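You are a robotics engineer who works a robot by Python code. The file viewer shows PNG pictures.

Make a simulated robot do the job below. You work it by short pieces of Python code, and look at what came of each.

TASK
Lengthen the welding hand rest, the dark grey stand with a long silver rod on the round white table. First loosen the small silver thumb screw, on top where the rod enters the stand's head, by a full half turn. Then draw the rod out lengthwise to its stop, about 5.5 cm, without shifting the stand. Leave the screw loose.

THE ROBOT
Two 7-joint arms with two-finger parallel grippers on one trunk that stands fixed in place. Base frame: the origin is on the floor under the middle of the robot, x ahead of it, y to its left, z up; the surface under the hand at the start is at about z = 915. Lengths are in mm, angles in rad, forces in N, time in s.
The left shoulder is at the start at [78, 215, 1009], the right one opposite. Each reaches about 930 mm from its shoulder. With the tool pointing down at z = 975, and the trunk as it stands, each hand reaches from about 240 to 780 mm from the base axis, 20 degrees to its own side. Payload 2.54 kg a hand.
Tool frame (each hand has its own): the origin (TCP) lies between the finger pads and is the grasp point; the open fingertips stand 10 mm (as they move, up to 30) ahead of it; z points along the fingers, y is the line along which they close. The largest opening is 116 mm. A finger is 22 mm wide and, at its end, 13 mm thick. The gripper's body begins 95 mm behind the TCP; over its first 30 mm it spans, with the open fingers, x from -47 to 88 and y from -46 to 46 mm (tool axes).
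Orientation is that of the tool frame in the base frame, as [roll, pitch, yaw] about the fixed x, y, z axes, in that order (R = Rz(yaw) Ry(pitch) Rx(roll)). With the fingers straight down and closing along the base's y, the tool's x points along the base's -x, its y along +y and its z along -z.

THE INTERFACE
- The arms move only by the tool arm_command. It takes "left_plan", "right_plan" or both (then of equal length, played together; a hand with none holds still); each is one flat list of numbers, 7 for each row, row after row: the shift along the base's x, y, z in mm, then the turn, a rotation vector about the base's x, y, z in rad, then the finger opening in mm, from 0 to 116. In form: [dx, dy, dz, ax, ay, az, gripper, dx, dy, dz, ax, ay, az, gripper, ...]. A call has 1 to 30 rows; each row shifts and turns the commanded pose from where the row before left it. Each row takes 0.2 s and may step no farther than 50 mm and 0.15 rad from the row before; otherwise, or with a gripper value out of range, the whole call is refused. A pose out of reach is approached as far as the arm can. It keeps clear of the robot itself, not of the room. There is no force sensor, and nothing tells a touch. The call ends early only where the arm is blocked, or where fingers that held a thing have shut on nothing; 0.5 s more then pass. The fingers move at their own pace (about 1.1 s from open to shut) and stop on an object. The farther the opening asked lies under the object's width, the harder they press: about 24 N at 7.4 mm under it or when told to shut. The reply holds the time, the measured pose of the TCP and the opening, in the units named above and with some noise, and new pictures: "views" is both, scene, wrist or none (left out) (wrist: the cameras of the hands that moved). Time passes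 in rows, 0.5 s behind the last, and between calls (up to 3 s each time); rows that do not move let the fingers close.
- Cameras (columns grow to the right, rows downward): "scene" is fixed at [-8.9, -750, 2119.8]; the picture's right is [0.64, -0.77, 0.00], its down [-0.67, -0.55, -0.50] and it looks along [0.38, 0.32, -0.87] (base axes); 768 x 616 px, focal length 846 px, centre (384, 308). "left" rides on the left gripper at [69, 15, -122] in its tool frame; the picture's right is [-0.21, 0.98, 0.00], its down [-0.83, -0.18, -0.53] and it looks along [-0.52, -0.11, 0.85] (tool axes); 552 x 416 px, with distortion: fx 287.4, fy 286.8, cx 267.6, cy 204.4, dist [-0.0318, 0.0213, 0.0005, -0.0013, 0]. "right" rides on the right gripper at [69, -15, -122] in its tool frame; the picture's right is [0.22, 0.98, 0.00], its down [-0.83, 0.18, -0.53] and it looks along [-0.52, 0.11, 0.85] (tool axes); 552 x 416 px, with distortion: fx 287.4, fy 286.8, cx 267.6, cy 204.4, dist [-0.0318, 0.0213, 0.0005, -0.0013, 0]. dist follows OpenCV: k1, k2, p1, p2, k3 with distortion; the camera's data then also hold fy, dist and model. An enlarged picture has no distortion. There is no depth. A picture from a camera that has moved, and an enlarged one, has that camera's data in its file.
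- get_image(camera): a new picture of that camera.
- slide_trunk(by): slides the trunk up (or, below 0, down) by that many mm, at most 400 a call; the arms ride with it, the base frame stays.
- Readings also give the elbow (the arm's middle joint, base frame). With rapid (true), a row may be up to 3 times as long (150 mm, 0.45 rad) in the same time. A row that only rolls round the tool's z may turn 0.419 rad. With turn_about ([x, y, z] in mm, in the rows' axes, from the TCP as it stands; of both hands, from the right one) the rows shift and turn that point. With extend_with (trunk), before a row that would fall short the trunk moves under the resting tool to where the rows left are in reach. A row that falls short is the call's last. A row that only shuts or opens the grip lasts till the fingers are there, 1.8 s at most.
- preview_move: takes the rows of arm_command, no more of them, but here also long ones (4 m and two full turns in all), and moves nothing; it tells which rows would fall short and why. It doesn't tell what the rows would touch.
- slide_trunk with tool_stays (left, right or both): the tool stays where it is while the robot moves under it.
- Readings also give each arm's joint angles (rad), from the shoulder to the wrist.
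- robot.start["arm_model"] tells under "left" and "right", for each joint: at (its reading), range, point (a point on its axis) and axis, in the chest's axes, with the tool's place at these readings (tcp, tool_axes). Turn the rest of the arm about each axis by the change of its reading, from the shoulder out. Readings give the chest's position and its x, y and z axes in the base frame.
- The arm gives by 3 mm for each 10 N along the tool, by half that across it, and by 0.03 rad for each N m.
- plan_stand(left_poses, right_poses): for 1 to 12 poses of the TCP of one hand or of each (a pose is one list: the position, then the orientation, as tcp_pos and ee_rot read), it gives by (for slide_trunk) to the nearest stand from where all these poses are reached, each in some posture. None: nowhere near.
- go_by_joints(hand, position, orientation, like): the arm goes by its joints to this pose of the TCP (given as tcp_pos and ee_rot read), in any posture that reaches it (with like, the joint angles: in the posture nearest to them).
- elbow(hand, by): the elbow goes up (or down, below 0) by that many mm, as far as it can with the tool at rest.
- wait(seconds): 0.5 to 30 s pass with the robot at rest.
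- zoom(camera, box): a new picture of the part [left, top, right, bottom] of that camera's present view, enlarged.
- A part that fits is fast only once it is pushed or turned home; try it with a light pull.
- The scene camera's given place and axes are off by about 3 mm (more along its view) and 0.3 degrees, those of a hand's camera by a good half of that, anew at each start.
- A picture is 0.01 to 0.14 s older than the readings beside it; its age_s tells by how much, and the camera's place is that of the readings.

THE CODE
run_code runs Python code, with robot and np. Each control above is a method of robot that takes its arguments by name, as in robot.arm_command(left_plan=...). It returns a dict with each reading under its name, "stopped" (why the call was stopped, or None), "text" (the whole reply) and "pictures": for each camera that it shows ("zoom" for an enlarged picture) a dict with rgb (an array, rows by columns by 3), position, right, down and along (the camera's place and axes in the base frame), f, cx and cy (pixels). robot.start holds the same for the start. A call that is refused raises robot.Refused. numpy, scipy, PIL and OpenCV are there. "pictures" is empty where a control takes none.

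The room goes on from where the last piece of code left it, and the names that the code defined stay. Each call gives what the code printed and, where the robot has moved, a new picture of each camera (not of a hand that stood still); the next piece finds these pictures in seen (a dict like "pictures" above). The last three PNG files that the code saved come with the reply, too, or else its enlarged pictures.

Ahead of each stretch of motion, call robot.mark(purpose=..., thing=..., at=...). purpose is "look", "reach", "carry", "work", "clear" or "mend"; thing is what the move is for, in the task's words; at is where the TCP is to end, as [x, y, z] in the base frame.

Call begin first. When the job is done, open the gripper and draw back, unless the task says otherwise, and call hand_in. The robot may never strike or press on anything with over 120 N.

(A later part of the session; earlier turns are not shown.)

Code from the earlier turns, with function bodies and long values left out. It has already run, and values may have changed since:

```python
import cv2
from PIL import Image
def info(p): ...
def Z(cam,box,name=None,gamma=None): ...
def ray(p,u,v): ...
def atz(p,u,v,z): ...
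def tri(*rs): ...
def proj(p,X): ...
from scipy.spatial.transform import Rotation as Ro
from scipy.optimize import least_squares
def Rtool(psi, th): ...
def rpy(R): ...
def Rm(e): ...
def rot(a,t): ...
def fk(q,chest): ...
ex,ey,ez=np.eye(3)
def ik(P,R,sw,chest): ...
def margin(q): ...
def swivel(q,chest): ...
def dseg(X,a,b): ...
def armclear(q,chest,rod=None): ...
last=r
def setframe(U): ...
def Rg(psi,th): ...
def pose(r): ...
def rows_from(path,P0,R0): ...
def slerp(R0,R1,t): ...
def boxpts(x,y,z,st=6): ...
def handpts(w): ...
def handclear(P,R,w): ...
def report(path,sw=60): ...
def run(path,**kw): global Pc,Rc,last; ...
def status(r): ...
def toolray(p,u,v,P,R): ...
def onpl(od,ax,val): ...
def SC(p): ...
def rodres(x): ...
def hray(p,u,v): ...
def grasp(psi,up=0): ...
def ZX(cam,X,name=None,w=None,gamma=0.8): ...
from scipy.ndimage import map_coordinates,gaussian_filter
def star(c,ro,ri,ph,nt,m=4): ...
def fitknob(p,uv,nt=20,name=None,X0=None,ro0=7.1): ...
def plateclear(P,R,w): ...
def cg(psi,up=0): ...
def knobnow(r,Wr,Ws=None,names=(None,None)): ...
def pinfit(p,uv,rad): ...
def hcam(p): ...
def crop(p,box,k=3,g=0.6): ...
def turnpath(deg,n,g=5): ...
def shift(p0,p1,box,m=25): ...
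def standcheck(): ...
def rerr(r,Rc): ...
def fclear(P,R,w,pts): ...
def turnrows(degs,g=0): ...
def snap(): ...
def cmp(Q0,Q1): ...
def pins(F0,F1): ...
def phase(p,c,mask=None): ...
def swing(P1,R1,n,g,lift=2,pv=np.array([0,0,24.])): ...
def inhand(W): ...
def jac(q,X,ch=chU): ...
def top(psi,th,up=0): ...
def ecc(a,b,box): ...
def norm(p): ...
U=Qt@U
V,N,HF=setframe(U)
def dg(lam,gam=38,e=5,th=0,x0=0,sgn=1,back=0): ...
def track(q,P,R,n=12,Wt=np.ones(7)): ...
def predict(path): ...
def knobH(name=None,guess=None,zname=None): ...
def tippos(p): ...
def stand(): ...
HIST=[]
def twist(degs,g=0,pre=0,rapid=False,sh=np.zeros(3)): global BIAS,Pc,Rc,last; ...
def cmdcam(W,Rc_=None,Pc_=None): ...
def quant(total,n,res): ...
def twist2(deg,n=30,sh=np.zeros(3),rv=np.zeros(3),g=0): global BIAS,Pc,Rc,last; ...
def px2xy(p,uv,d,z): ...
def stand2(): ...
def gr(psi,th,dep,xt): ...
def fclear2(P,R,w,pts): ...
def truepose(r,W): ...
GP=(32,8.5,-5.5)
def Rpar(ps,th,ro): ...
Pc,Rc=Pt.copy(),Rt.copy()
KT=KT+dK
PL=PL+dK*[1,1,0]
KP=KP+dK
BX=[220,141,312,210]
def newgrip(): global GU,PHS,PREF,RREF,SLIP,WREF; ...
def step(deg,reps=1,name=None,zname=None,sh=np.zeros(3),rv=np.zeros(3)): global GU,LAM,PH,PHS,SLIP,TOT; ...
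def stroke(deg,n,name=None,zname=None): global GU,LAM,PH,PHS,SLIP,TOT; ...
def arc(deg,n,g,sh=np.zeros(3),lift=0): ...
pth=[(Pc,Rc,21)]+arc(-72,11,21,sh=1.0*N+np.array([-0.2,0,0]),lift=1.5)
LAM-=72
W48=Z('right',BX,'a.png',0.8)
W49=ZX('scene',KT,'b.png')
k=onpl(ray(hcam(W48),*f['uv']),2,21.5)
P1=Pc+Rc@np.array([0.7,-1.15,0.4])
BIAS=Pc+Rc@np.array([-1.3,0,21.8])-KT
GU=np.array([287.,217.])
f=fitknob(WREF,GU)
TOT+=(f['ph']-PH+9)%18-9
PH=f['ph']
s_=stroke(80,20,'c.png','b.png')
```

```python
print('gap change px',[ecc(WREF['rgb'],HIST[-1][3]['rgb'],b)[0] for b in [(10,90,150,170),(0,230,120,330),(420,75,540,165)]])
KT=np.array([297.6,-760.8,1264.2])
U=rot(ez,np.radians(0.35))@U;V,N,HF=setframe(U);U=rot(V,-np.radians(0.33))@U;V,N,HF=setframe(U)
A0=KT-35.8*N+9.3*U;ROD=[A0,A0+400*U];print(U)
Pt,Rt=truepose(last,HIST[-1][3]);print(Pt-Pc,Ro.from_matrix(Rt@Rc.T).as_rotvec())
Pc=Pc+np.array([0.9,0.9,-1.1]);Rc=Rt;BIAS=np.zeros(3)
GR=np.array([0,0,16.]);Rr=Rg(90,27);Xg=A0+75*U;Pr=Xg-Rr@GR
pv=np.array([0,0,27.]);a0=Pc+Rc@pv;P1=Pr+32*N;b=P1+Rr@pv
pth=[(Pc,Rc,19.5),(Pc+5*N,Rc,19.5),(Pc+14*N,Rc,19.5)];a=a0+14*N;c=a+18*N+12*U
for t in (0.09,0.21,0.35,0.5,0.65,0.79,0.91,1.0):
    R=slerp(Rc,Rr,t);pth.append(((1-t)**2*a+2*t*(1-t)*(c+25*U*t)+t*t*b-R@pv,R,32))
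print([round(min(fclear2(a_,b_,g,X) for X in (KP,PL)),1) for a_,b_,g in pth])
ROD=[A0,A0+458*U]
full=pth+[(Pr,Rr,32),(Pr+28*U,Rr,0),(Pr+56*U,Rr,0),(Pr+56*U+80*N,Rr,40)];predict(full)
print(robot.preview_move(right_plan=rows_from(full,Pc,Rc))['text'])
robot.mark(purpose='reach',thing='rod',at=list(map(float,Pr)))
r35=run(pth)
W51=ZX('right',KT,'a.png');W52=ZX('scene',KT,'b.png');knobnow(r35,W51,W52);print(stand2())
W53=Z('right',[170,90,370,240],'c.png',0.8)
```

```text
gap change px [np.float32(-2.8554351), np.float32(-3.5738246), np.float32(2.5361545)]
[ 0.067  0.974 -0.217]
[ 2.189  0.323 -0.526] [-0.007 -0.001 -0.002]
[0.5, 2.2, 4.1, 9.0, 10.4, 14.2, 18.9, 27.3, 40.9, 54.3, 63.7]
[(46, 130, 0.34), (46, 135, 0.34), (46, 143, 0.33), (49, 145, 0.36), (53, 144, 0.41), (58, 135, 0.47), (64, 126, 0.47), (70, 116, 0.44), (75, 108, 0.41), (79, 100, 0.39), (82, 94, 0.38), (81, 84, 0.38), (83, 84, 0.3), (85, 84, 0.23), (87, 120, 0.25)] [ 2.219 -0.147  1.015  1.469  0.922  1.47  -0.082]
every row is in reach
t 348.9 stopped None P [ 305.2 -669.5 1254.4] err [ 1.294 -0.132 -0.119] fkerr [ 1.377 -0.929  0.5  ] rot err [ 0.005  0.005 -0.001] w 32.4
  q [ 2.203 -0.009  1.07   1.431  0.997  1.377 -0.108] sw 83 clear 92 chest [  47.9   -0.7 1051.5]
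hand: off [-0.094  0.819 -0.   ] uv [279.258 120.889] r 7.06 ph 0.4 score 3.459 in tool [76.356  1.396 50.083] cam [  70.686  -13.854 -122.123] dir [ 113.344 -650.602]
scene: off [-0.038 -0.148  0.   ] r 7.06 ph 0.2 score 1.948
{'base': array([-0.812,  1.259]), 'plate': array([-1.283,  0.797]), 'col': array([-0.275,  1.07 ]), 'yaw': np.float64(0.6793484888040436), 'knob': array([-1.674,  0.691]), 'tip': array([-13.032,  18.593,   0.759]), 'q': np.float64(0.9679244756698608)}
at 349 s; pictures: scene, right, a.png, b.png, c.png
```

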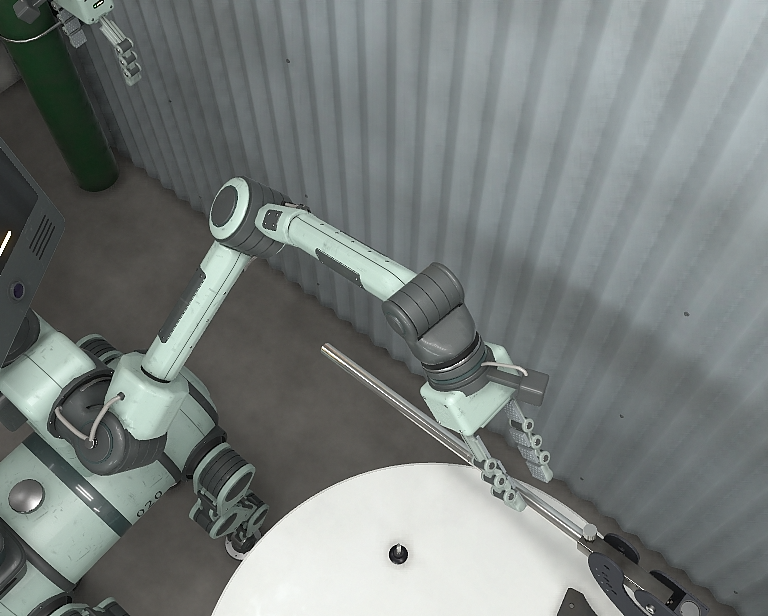

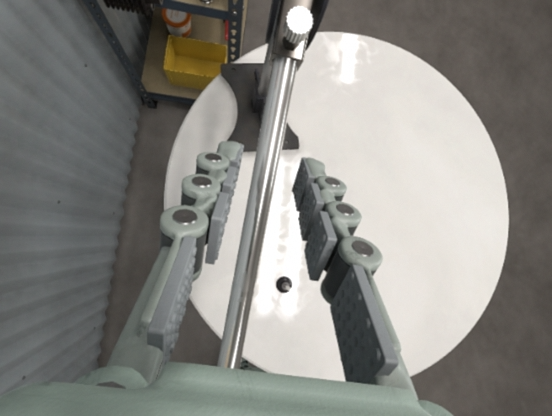

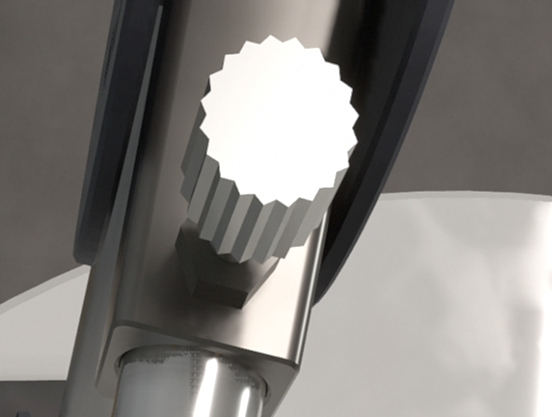

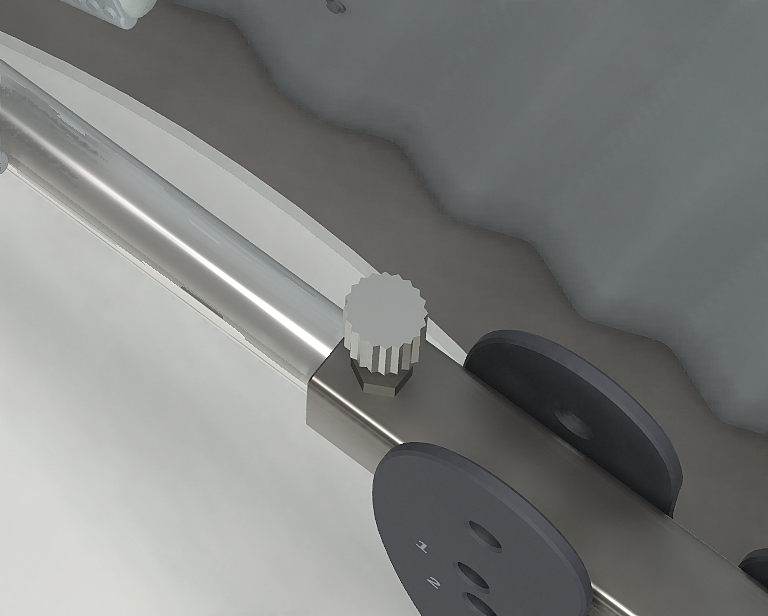

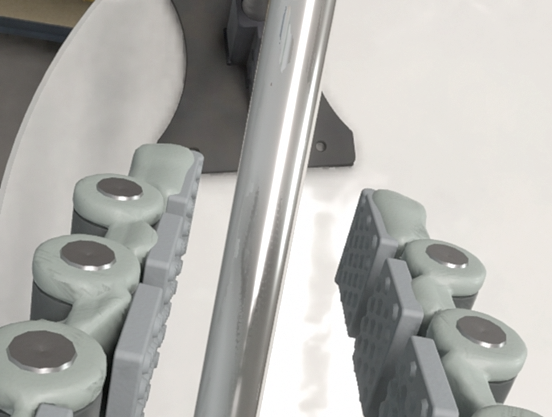

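```python
def rodedges(p,a,u,ss,rad=8,w=14):
    g=gaussian_filter(p['rgb'].astype(float).mean(2),0.8);out=[]
    for s_ in ss:
        X=a+s_*u;n=np.cross(X-p['position'],u);n/=np.linalg.norm(n)
        for sg_ in (1,-1):
            e=proj(p,X+sg_*rad*n)[0];dn=proj(p,X+sg_*(rad+1)*n)[0]-e;dn/=np.linalg.norm(dn)
            if not(w<e[0]<g.shape[1]-w and w<e[1]<g.shape[0]-w): continue
            t=np.arange(-w,w,0.25);v=map_coordinates(g,[e[1]+t*dn[1],e[0]+t*dn[0]],order=3);gr_=np.abs(np.gradient(v))*4
            pk=[i for i in range(1,len(t)-1) if gr_[i]>=gr_[i-1] and gr_[i]>=gr_[i+1] and gr_[i]>max(7,0.3*gr_.max())]
            if pk: out.append((p,*(e+t[pk[-1]]*dn),sg_))
    return out
W54=Z('right',[150,200,390,381]);W55=SC(Z('scene',[300,325,428,428]));W56=SC(Z('scene',[500,455,628,558]))
E1=rodedges(W53,A0,U,range(10,160,6),w=9)+rodedges(W54,A0,U,range(120,230,8),w=8)
E2=rodedges(W55,A0,U,range(240,395,8),w=12)+rodedges(W56,A0,U,range(8,55,4),w=10)
def rr_(x,E):
    a=A0+x[0]*V+x[1]*N;u=U+x[2]/400*V+x[3]/400*N;u/=np.linalg.norm(u);o=[]
    for p,uu,vv,g in E:
        oo,d=ray(p,uu,vv);n=np.cross(d,u);n/=np.linalg.norm(n);o.append(-g*((a-oo)@n)-x[4])
    return o
s=least_squares(rr_,[0,0,0,0,8],args=(E1+E2,),loss='cauchy',f_scale=0.2);print(s.x,np.median(abs(s.fun)),len(E1),len(E2))
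ims=[]
for p in (W53,W55):
    im=p['rgb'].copy()
    for e in E1+E2:
        if e[0] is p: cv2.circle(im,(int(round(e[1])),int(round(e[2]))),2,(255,0,0),-1)
    ims.append(im)
Image.fromarray(ims[0]).save('a.png');Image.fromarray(ims[1]).save('b.png')
# rod in the hand's own frame
E3=[(cmdcam(e[0]),)+e[1:] for e in E1]
s2=least_squares(lambda x:rr_([x[0],0,x[1],0,x[2]],E3),[0,0,8],loss='cauchy',f_scale=0.2);print('in commanded frame: lateral at grip',s2.x[0]+s2.x[1]*75/400,'yaw',s2.x[1]/400,'r',s2.x[2])
Pt,Rt=truepose(last,W53);print(Pt-Pc,Ro.from_matrix(Rt@Rc.T).as_rotvec()@HF)
TIPB=[262,270,390,373];TIP1=Z('scene',TIPB,'c.png')
```

```text
[ 0.134  0.725 -3.349  4.999  7.779] 0.052838595907277686 54 64
in commanded frame: lateral at grip -0.6299493039643114 yaw -0.006232085400005891 r 7.774566693390693
[ 0.888 -0.663  0.855] [0.004 0.005 0.002]
at 349 s; pictures: a.png, b.png, c.png
```

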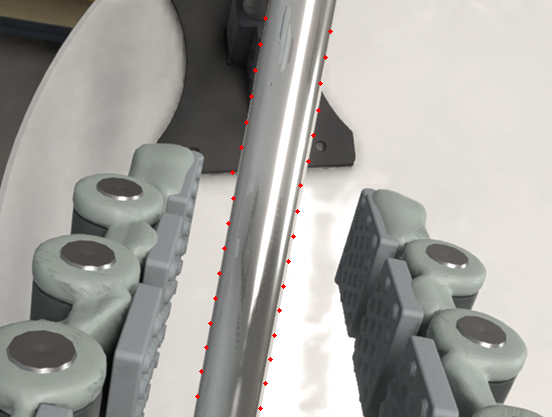

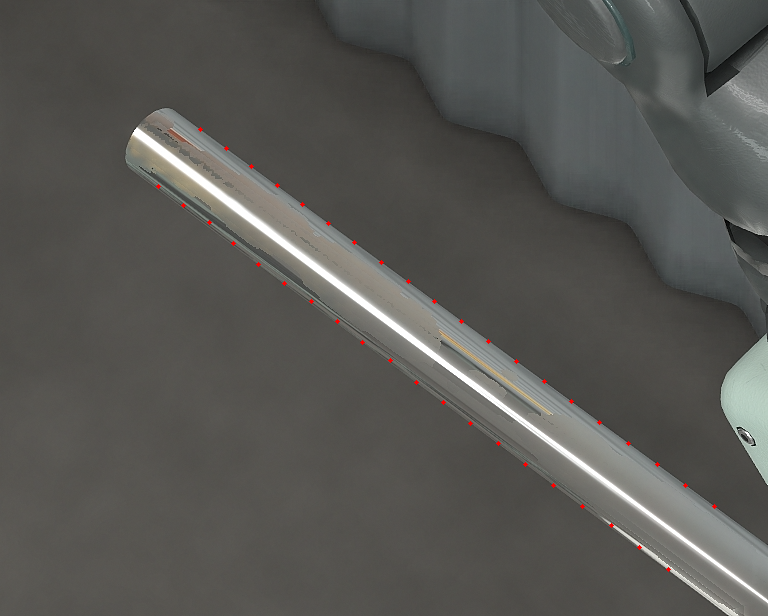

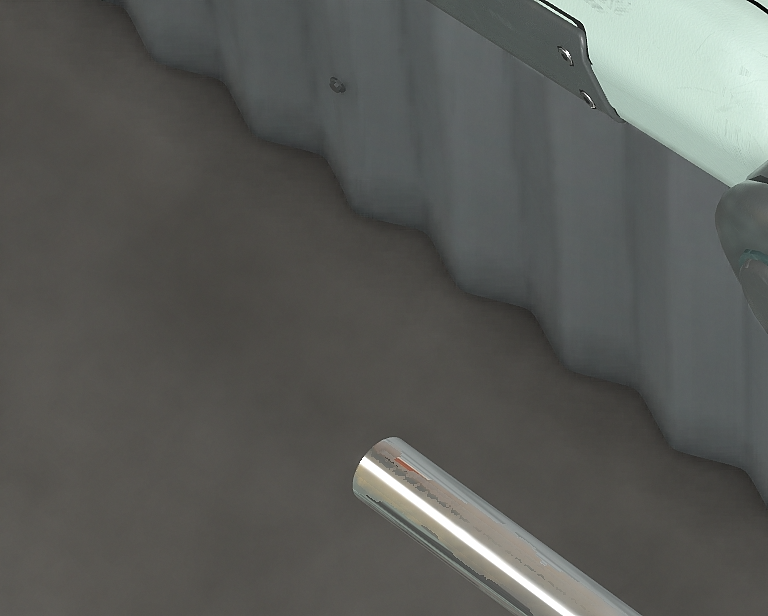

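```python
U=U-0.005*V+0.009*N;U/=np.linalg.norm(U);V,N,HF=setframe(U)
R1=rot(N,0.005)@Rc;P1=Pc-32*N
pth=[(Pc+(P1-Pc)*t,slerp(Rc,R1,t),g) for t,g in ((0.18,32),(0.48,32),(0.77,26),(0.94,26),(1,26))]+[(P1,R1,0),(P1,R1,0)]
r36=run(pth);PG=Pc.copy()
tipw=atz(SC(TIP1),379,467,(A0+400*U)[2])
dpx=np.diff(proj(SC(TIP1),[tipw,tipw+55*U]),axis=0)[0];print(tipw,dpx)
def ext(name=None):
    t=Z('scene',TIPB,name);a=tippos(TIP1)['rgb'][...,0].astype(np.float32);b=tippos(t)['rgb'][...,0].astype(np.float32)
    a=cv2.GaussianBlur(a,(0,0),1);b=cv2.GaussianBlur(b,(0,0),1)
    c=cv2.matchTemplate(b,a[420:515,335:420],cv2.TM_CCOEFF_NORMED);j,i=np.unravel_index(c.argmax(),c.shape);d=np.array([i-335,j-420.])
    ss=np.arange(-5,75,0.05);pp=proj(SC(TIP1),tipw+ss[:,None]*U)-proj(SC(TIP1),tipw);k=np.linalg.norm(pp-d,axis=1).argmin()
    st=stand2();print('rod out %.1f mm (off line %s px, match %.2f); hand %.1f; base %s knob %s yaw %.2f'%(ss[k],(d-pp[k]).round(1),c.max(),(Pc-PG)@U,st['base'].round(2),st['knob'].round(2),st['yaw']));return ss[k],st
e0,st0=ext()
robot.mark(purpose='work',thing='rod',at=list(map(float,PG+55*U)))
r37=run([(PG+s_*U,Rc,0) for s_ in (1.2,3.5,6,8)])
e1,st1=ext('a.png');Z('right',[170,0,400,240],'b.png',0.8);
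```

```text
t 351.2 stopped None P [ 303.6 -677.  1223.7] err [ 0.119 -0.977  0.478] fkerr [ 0.072 -1.353 -0.106] rot err [0.006 0.004 0.004] w 15.7
  q [ 2.166 -0.016  1.105  1.518  1.037  1.314 -0.152] sw 82 clear 84 chest [  48.    -0.7 1051.5]
[ 322.32  -370.755 1143.875] [-167.736 -124.641]
rod out 0.2 mm (off line [-1.2  1.6] px, match 0.97); hand 0.0; base [-0.93  1.32] knob [-1.69  0.81] yaw 0.68
t 352.4 stopped None P [ 303.7 -669.6 1221.7] err [-0.28  -1.385  0.145] fkerr [-0.282 -1.572  0.015] rot err [0.004 0.005 0.004] w 15.7
  q [ 2.157 -0.037  1.101  1.543  1.035  1.314 -0.155] sw 83 clear 84 chest [  47.9   -0.8 1051.5]
rod out 7.8 mm (off line [-1.5  2.2] px, match 0.96); hand 8.0; base [-0.94  1.32] knob [-1.71  0.81] yaw 0.69
at 352 s; pictures: scene, right, a.png, b.png
```

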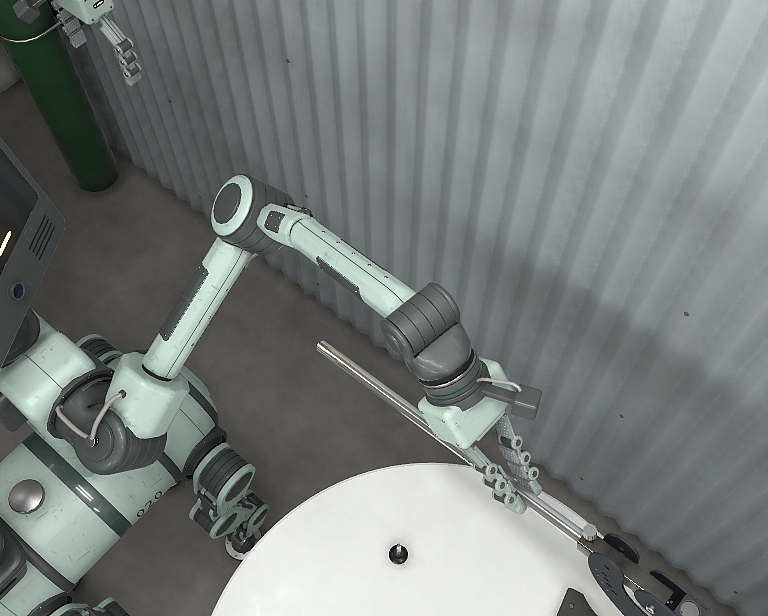

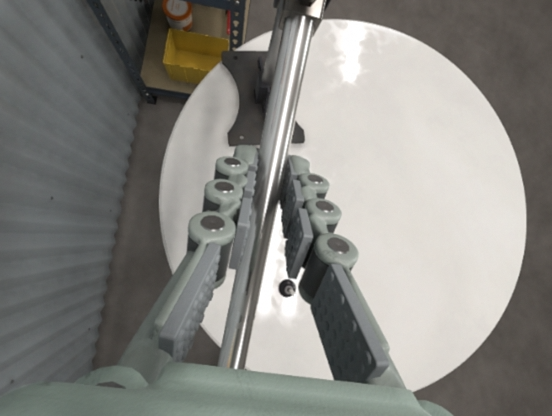

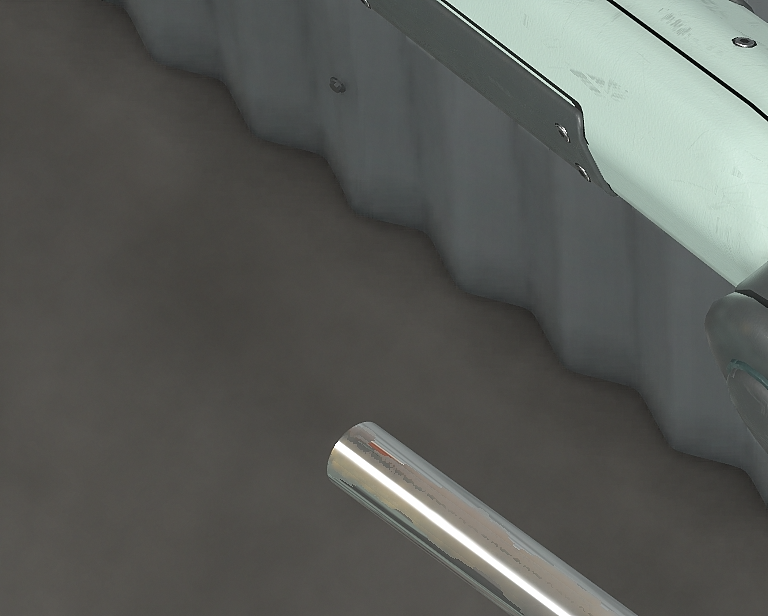

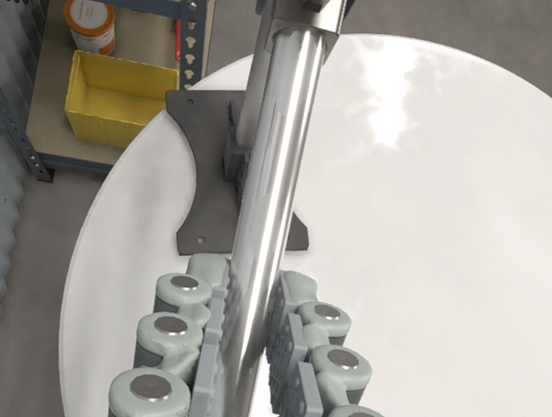

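```python
t=np.arange(1,14)/13;t=0.5*t+0.5*(3*t*t-2*t**3)
r38=run([(PG+(8+44.5*k)*U,Rc,0) for k in t]);ep,stp=ext('a.png');sp=52.5
moved=lambda a,b:np.linalg.norm(a['col']-b['col'])
if moved(stp,st1)<0.7 and ep>51:
    for s_ in (55,57,59,61):
        r39=run([(PG+(sp+s_)/2*U,Rc,0),(PG+s_*U,Rc,0)]);e,st=ext('a.png')
        hit=moved(st,stp)>0.3 or (e-ep)<0.55*(s_-sp)
        ep,stp,sp=e,st,s_
        if hit: print('stop met');break
print(stp);ZX('scene',KT,'b.png');
```

```text
t 355.4 stopped None P [ 306.7 -628.2 1212. ] err [-0.053 -3.42  -0.281] fkerr [-0.671 -2.213  0.038] rot err [0.005 0.006 0.003] w 15.7
  q [ 2.115 -0.152  1.08   1.669  1.023  1.325 -0.168] sw 86 clear 84 chest [  47.8   -1.2 1051.5]
rod out 50.7 mm (off line [-3.1  4.1] px, match 0.88); hand 52.5; base [-0.9   1.52] knob [-1.79  0.79] yaw 0.76
{'base': array([-0.901,  1.516]), 'plate': array([-1.347,  0.933]), 'col': array([-0.218,  1.31 ]), 'yaw': np.float64(0.7609889126087843), 'knob': array([-1.786,  0.787]), 'tip': array([-45.066,   1.067,   0.531]), 'q': np.float64(0.9651452898979187)}
at 355 s; pictures: scene, right, a.png, b.png
```

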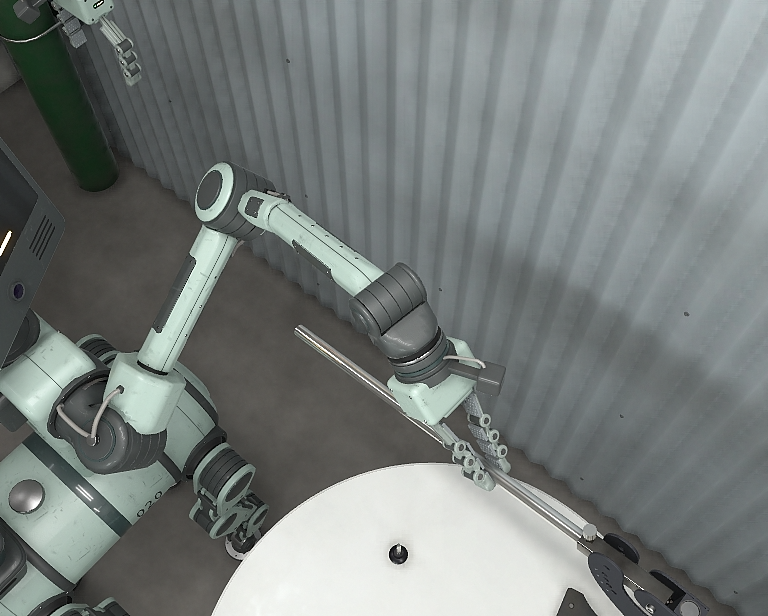

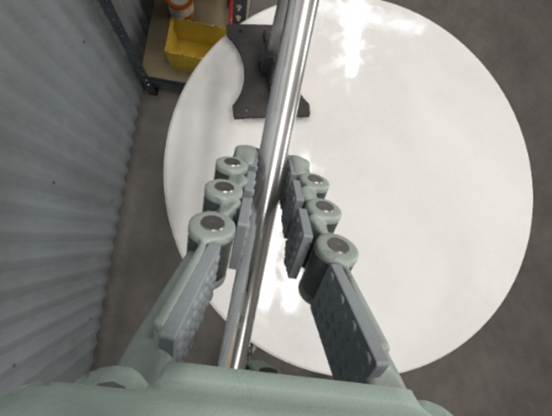

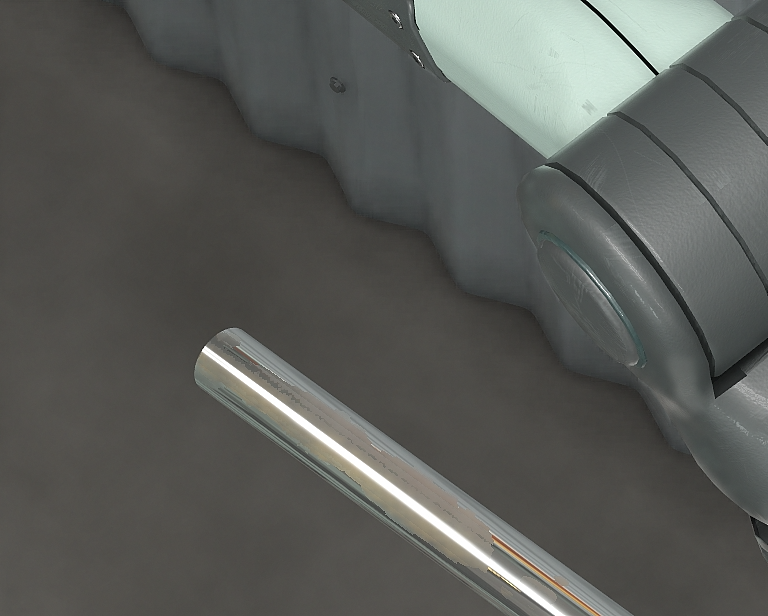

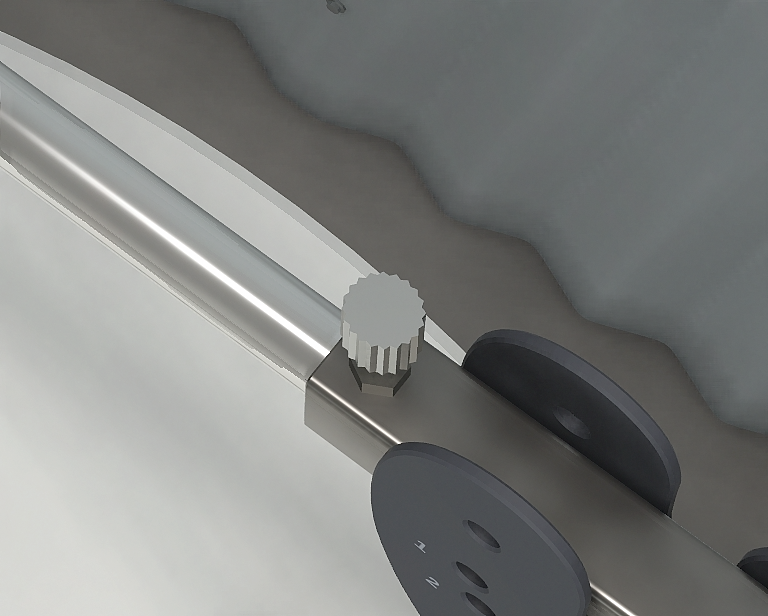

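```python
for s_ in (56,58,60,62):
    r39=run([(PG+(sp+s_)/2*U,Rc,0),(PG+s_*U,Rc,0)]);e,st=ext('a.png');print(st['col'])
    hit=moved(st,stp)>0.35 or (e-ep)<0.5*(s_-sp)
    ep,stp,sp=e,st,s_
    if hit: print('stop met');break
ZX('scene',KT,'b.png');
```

```text
t 356.0 stopped None P [ 305.5 -625.2 1211.3] err [-1.471 -3.836 -0.251] fkerr [-0.531 -2.4   -0.665] rot err [0.005 0.006 0.003] w 15.7
  q [ 2.121 -0.166  1.091  1.679  1.011  1.316 -0.162] sw 85 clear 84 chest [  47.8   -1.2 1051.5]
rod out 54.3 mm (off line [-3.2  4.2] px, match 0.87); hand 56.0; base [-0.89  1.52] knob [-1.76  1.04] yaw 0.77
[-0.17   1.345]
t 356.6 stopped None P [ 306.3 -622.3 1210.5] err [-0.795 -2.888 -0.635] fkerr [-1.417 -3.203 -0.254] rot err [0.    0.005 0.004] w 15.7
  q [ 2.119 -0.171  1.089  1.686  1.011  1.312 -0.162] sw 85 clear 84 chest [  47.9   -1.2 1051.4]
rod out 54.1 mm (off line [-2.8  3.8] px, match 0.85); hand 58.0; base [-0.9   1.54] knob [-1.94  1.88] yaw 0.71
[-0.478  2.571]
stop met
at 357 s; pictures: scene, right, a.png, b.png
```

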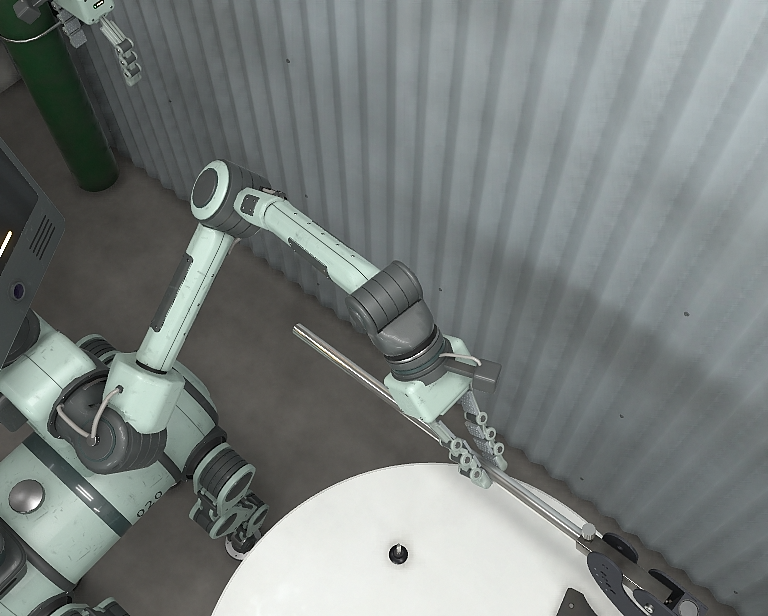

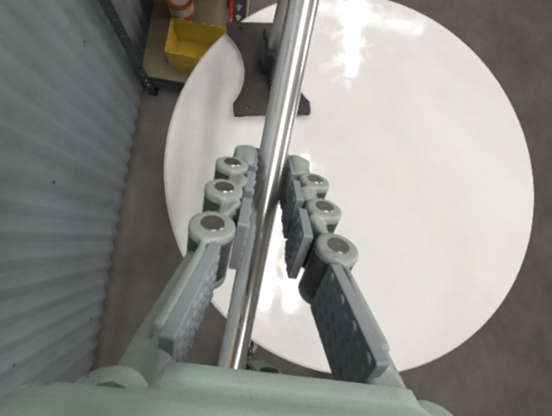

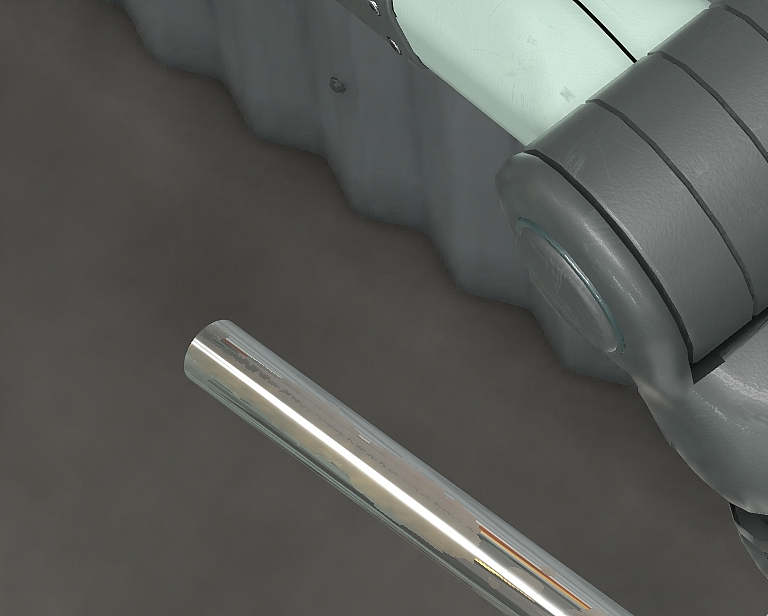

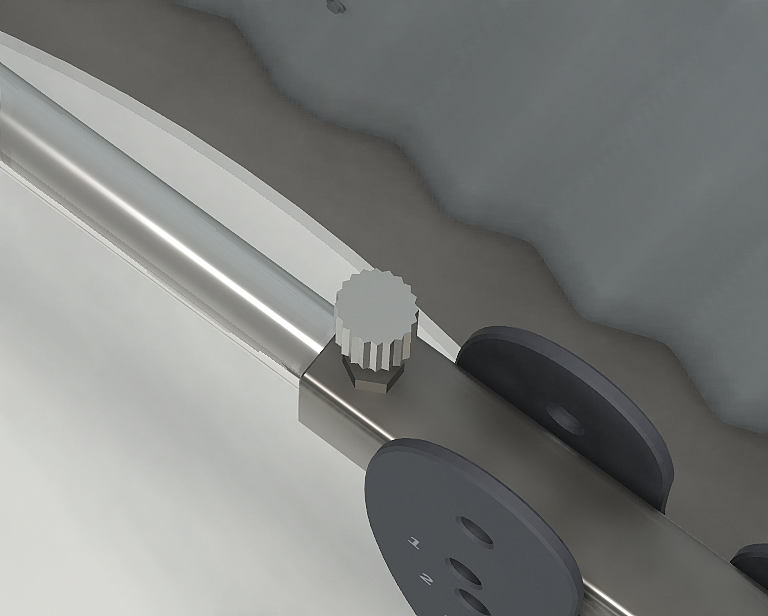

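```python
P0=Pc-1.0*U;P1=P0+85*N
pth=[(P0,Rc,0),(P0,Rc,34)]+[(P0+(P1-P0)*t,Rc,g) for t,g in ((0.1,34),(0.32,60),(0.6,60),(0.85,60),(1,60))]
predict(pth)
robot.mark(purpose='clear',thing='rod',at=list(map(float,P1)))
r40=run(pth)
e,st=ext('a.png');print(st)
W60=ZX('scene',KT,'b.png');print(fitknob(SC(W60),proj(SC(W60),KT)[0]))
```

```text
[(85, 85, 0.23), (85, 85, 0.23), (85, 93, 0.23), (86, 112, 0.23), (87, 117, 0.24), (87, 120, 0.25), (87, 121, 0.26)] [ 2.228 -0.146  1.011  1.455  0.917  1.48  -0.083]
t 359.1 stopped None P [ 308.2 -603.3 1294.2] err [ 0.038 -0.59  -0.277] fkerr [-0.967 -0.826 -0.948] rot err [0.    0.005 0.004] w 59.8
  q [ 2.225 -0.141  1.005  1.454  0.922  1.484 -0.093] sw 88 clear 120 chest [  47.9   -0.8 1051.4]
rod out 53.9 mm (off line [-1.5  2.2] px, match 0.86); hand 57.0; base [-0.92  1.55] knob [-1.79  1.05] yaw 0.70
{'base': array([-0.92 ,  1.551]), 'plate': array([-1.381,  1.144]), 'col': array([-0.34,  1.39]), 'yaw': np.float64(0.7020163982179755), 'knob': array([-1.785,  1.048]), 'tip': array([37.945, 59.023,  0.532]), 'q': np.float64(0.9657257199287415)}
{'c': array([ 297.397, -760.606, 1264.162]), 'uv': array([382.901, 309.391]), 'r': np.float64(7.062), 'ph': np.float64(0.1), 'score': np.float64(2.052)}
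at 359 s; pictures: scene, right, a.png, b.png
```

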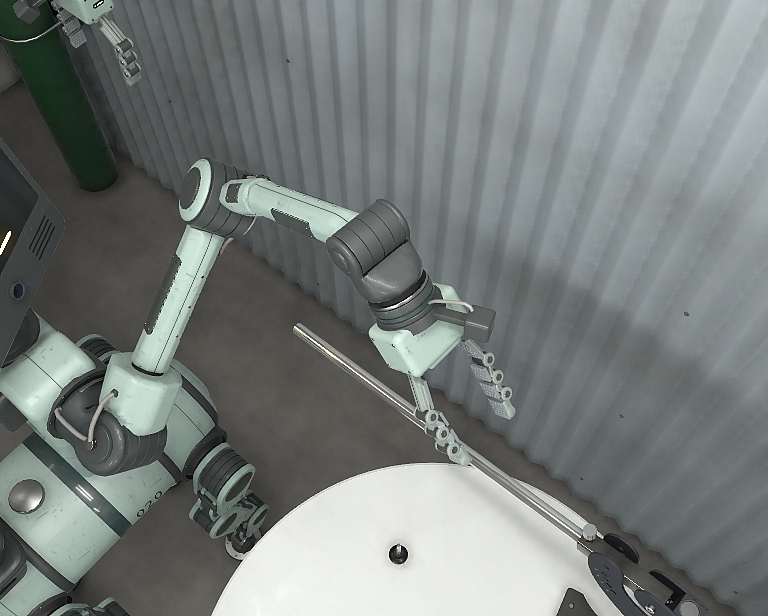

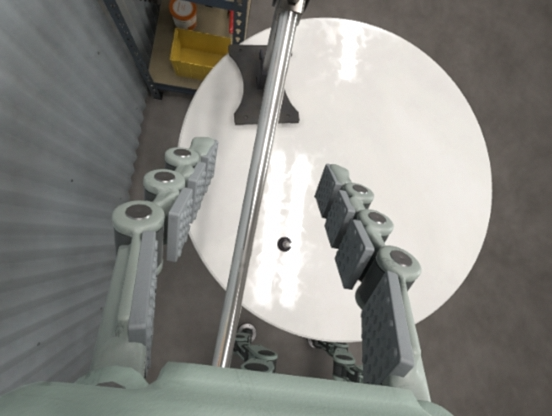

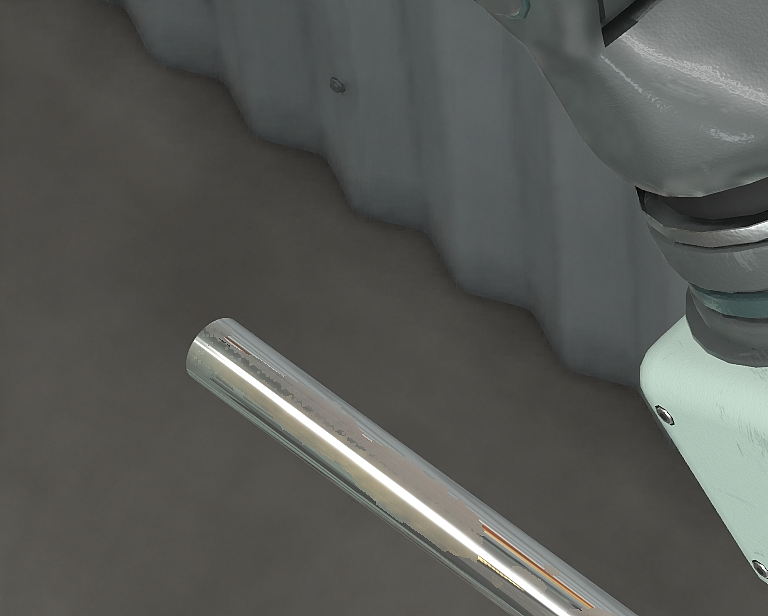

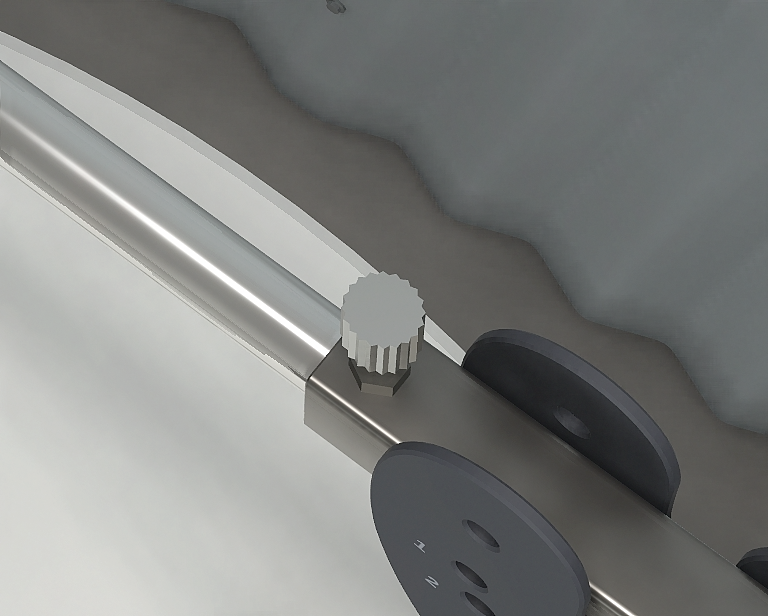

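```python
robot.wait(seconds=2)
e,st=ext('a.png');W61=ZX('scene',KT,'b.png');print(fitknob(SC(W61),proj(SC(W61),KT)[0]))
```

```text
rod out 53.9 mm (off line [-1.5  2.2] px, match 0.86); hand 57.0; base [-0.92  1.55] knob [-1.79  1.05] yaw 0.70
{'c': array([ 297.397, -760.606, 1264.162]), 'uv': array([382.902, 309.392]), 'r': np.float64(7.063), 'ph': np.float64(0.1), 'score': np.float64(2.051)}
at 361 s; pictures: scene, a.png, b.png
```

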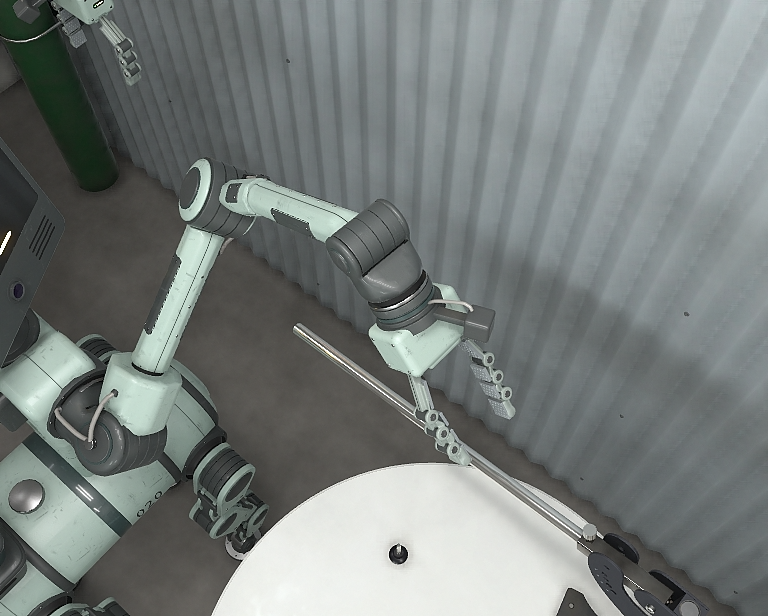

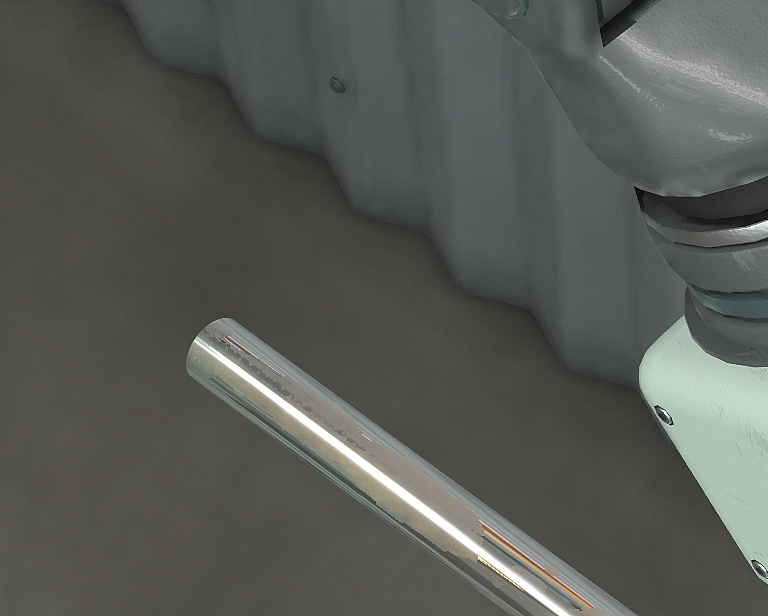

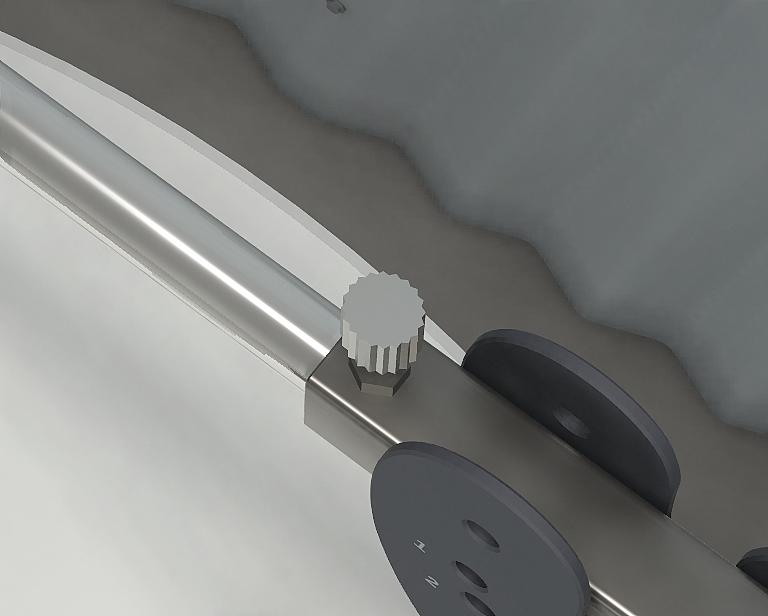

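Request:
hand_in()

```text
Handed in.
```

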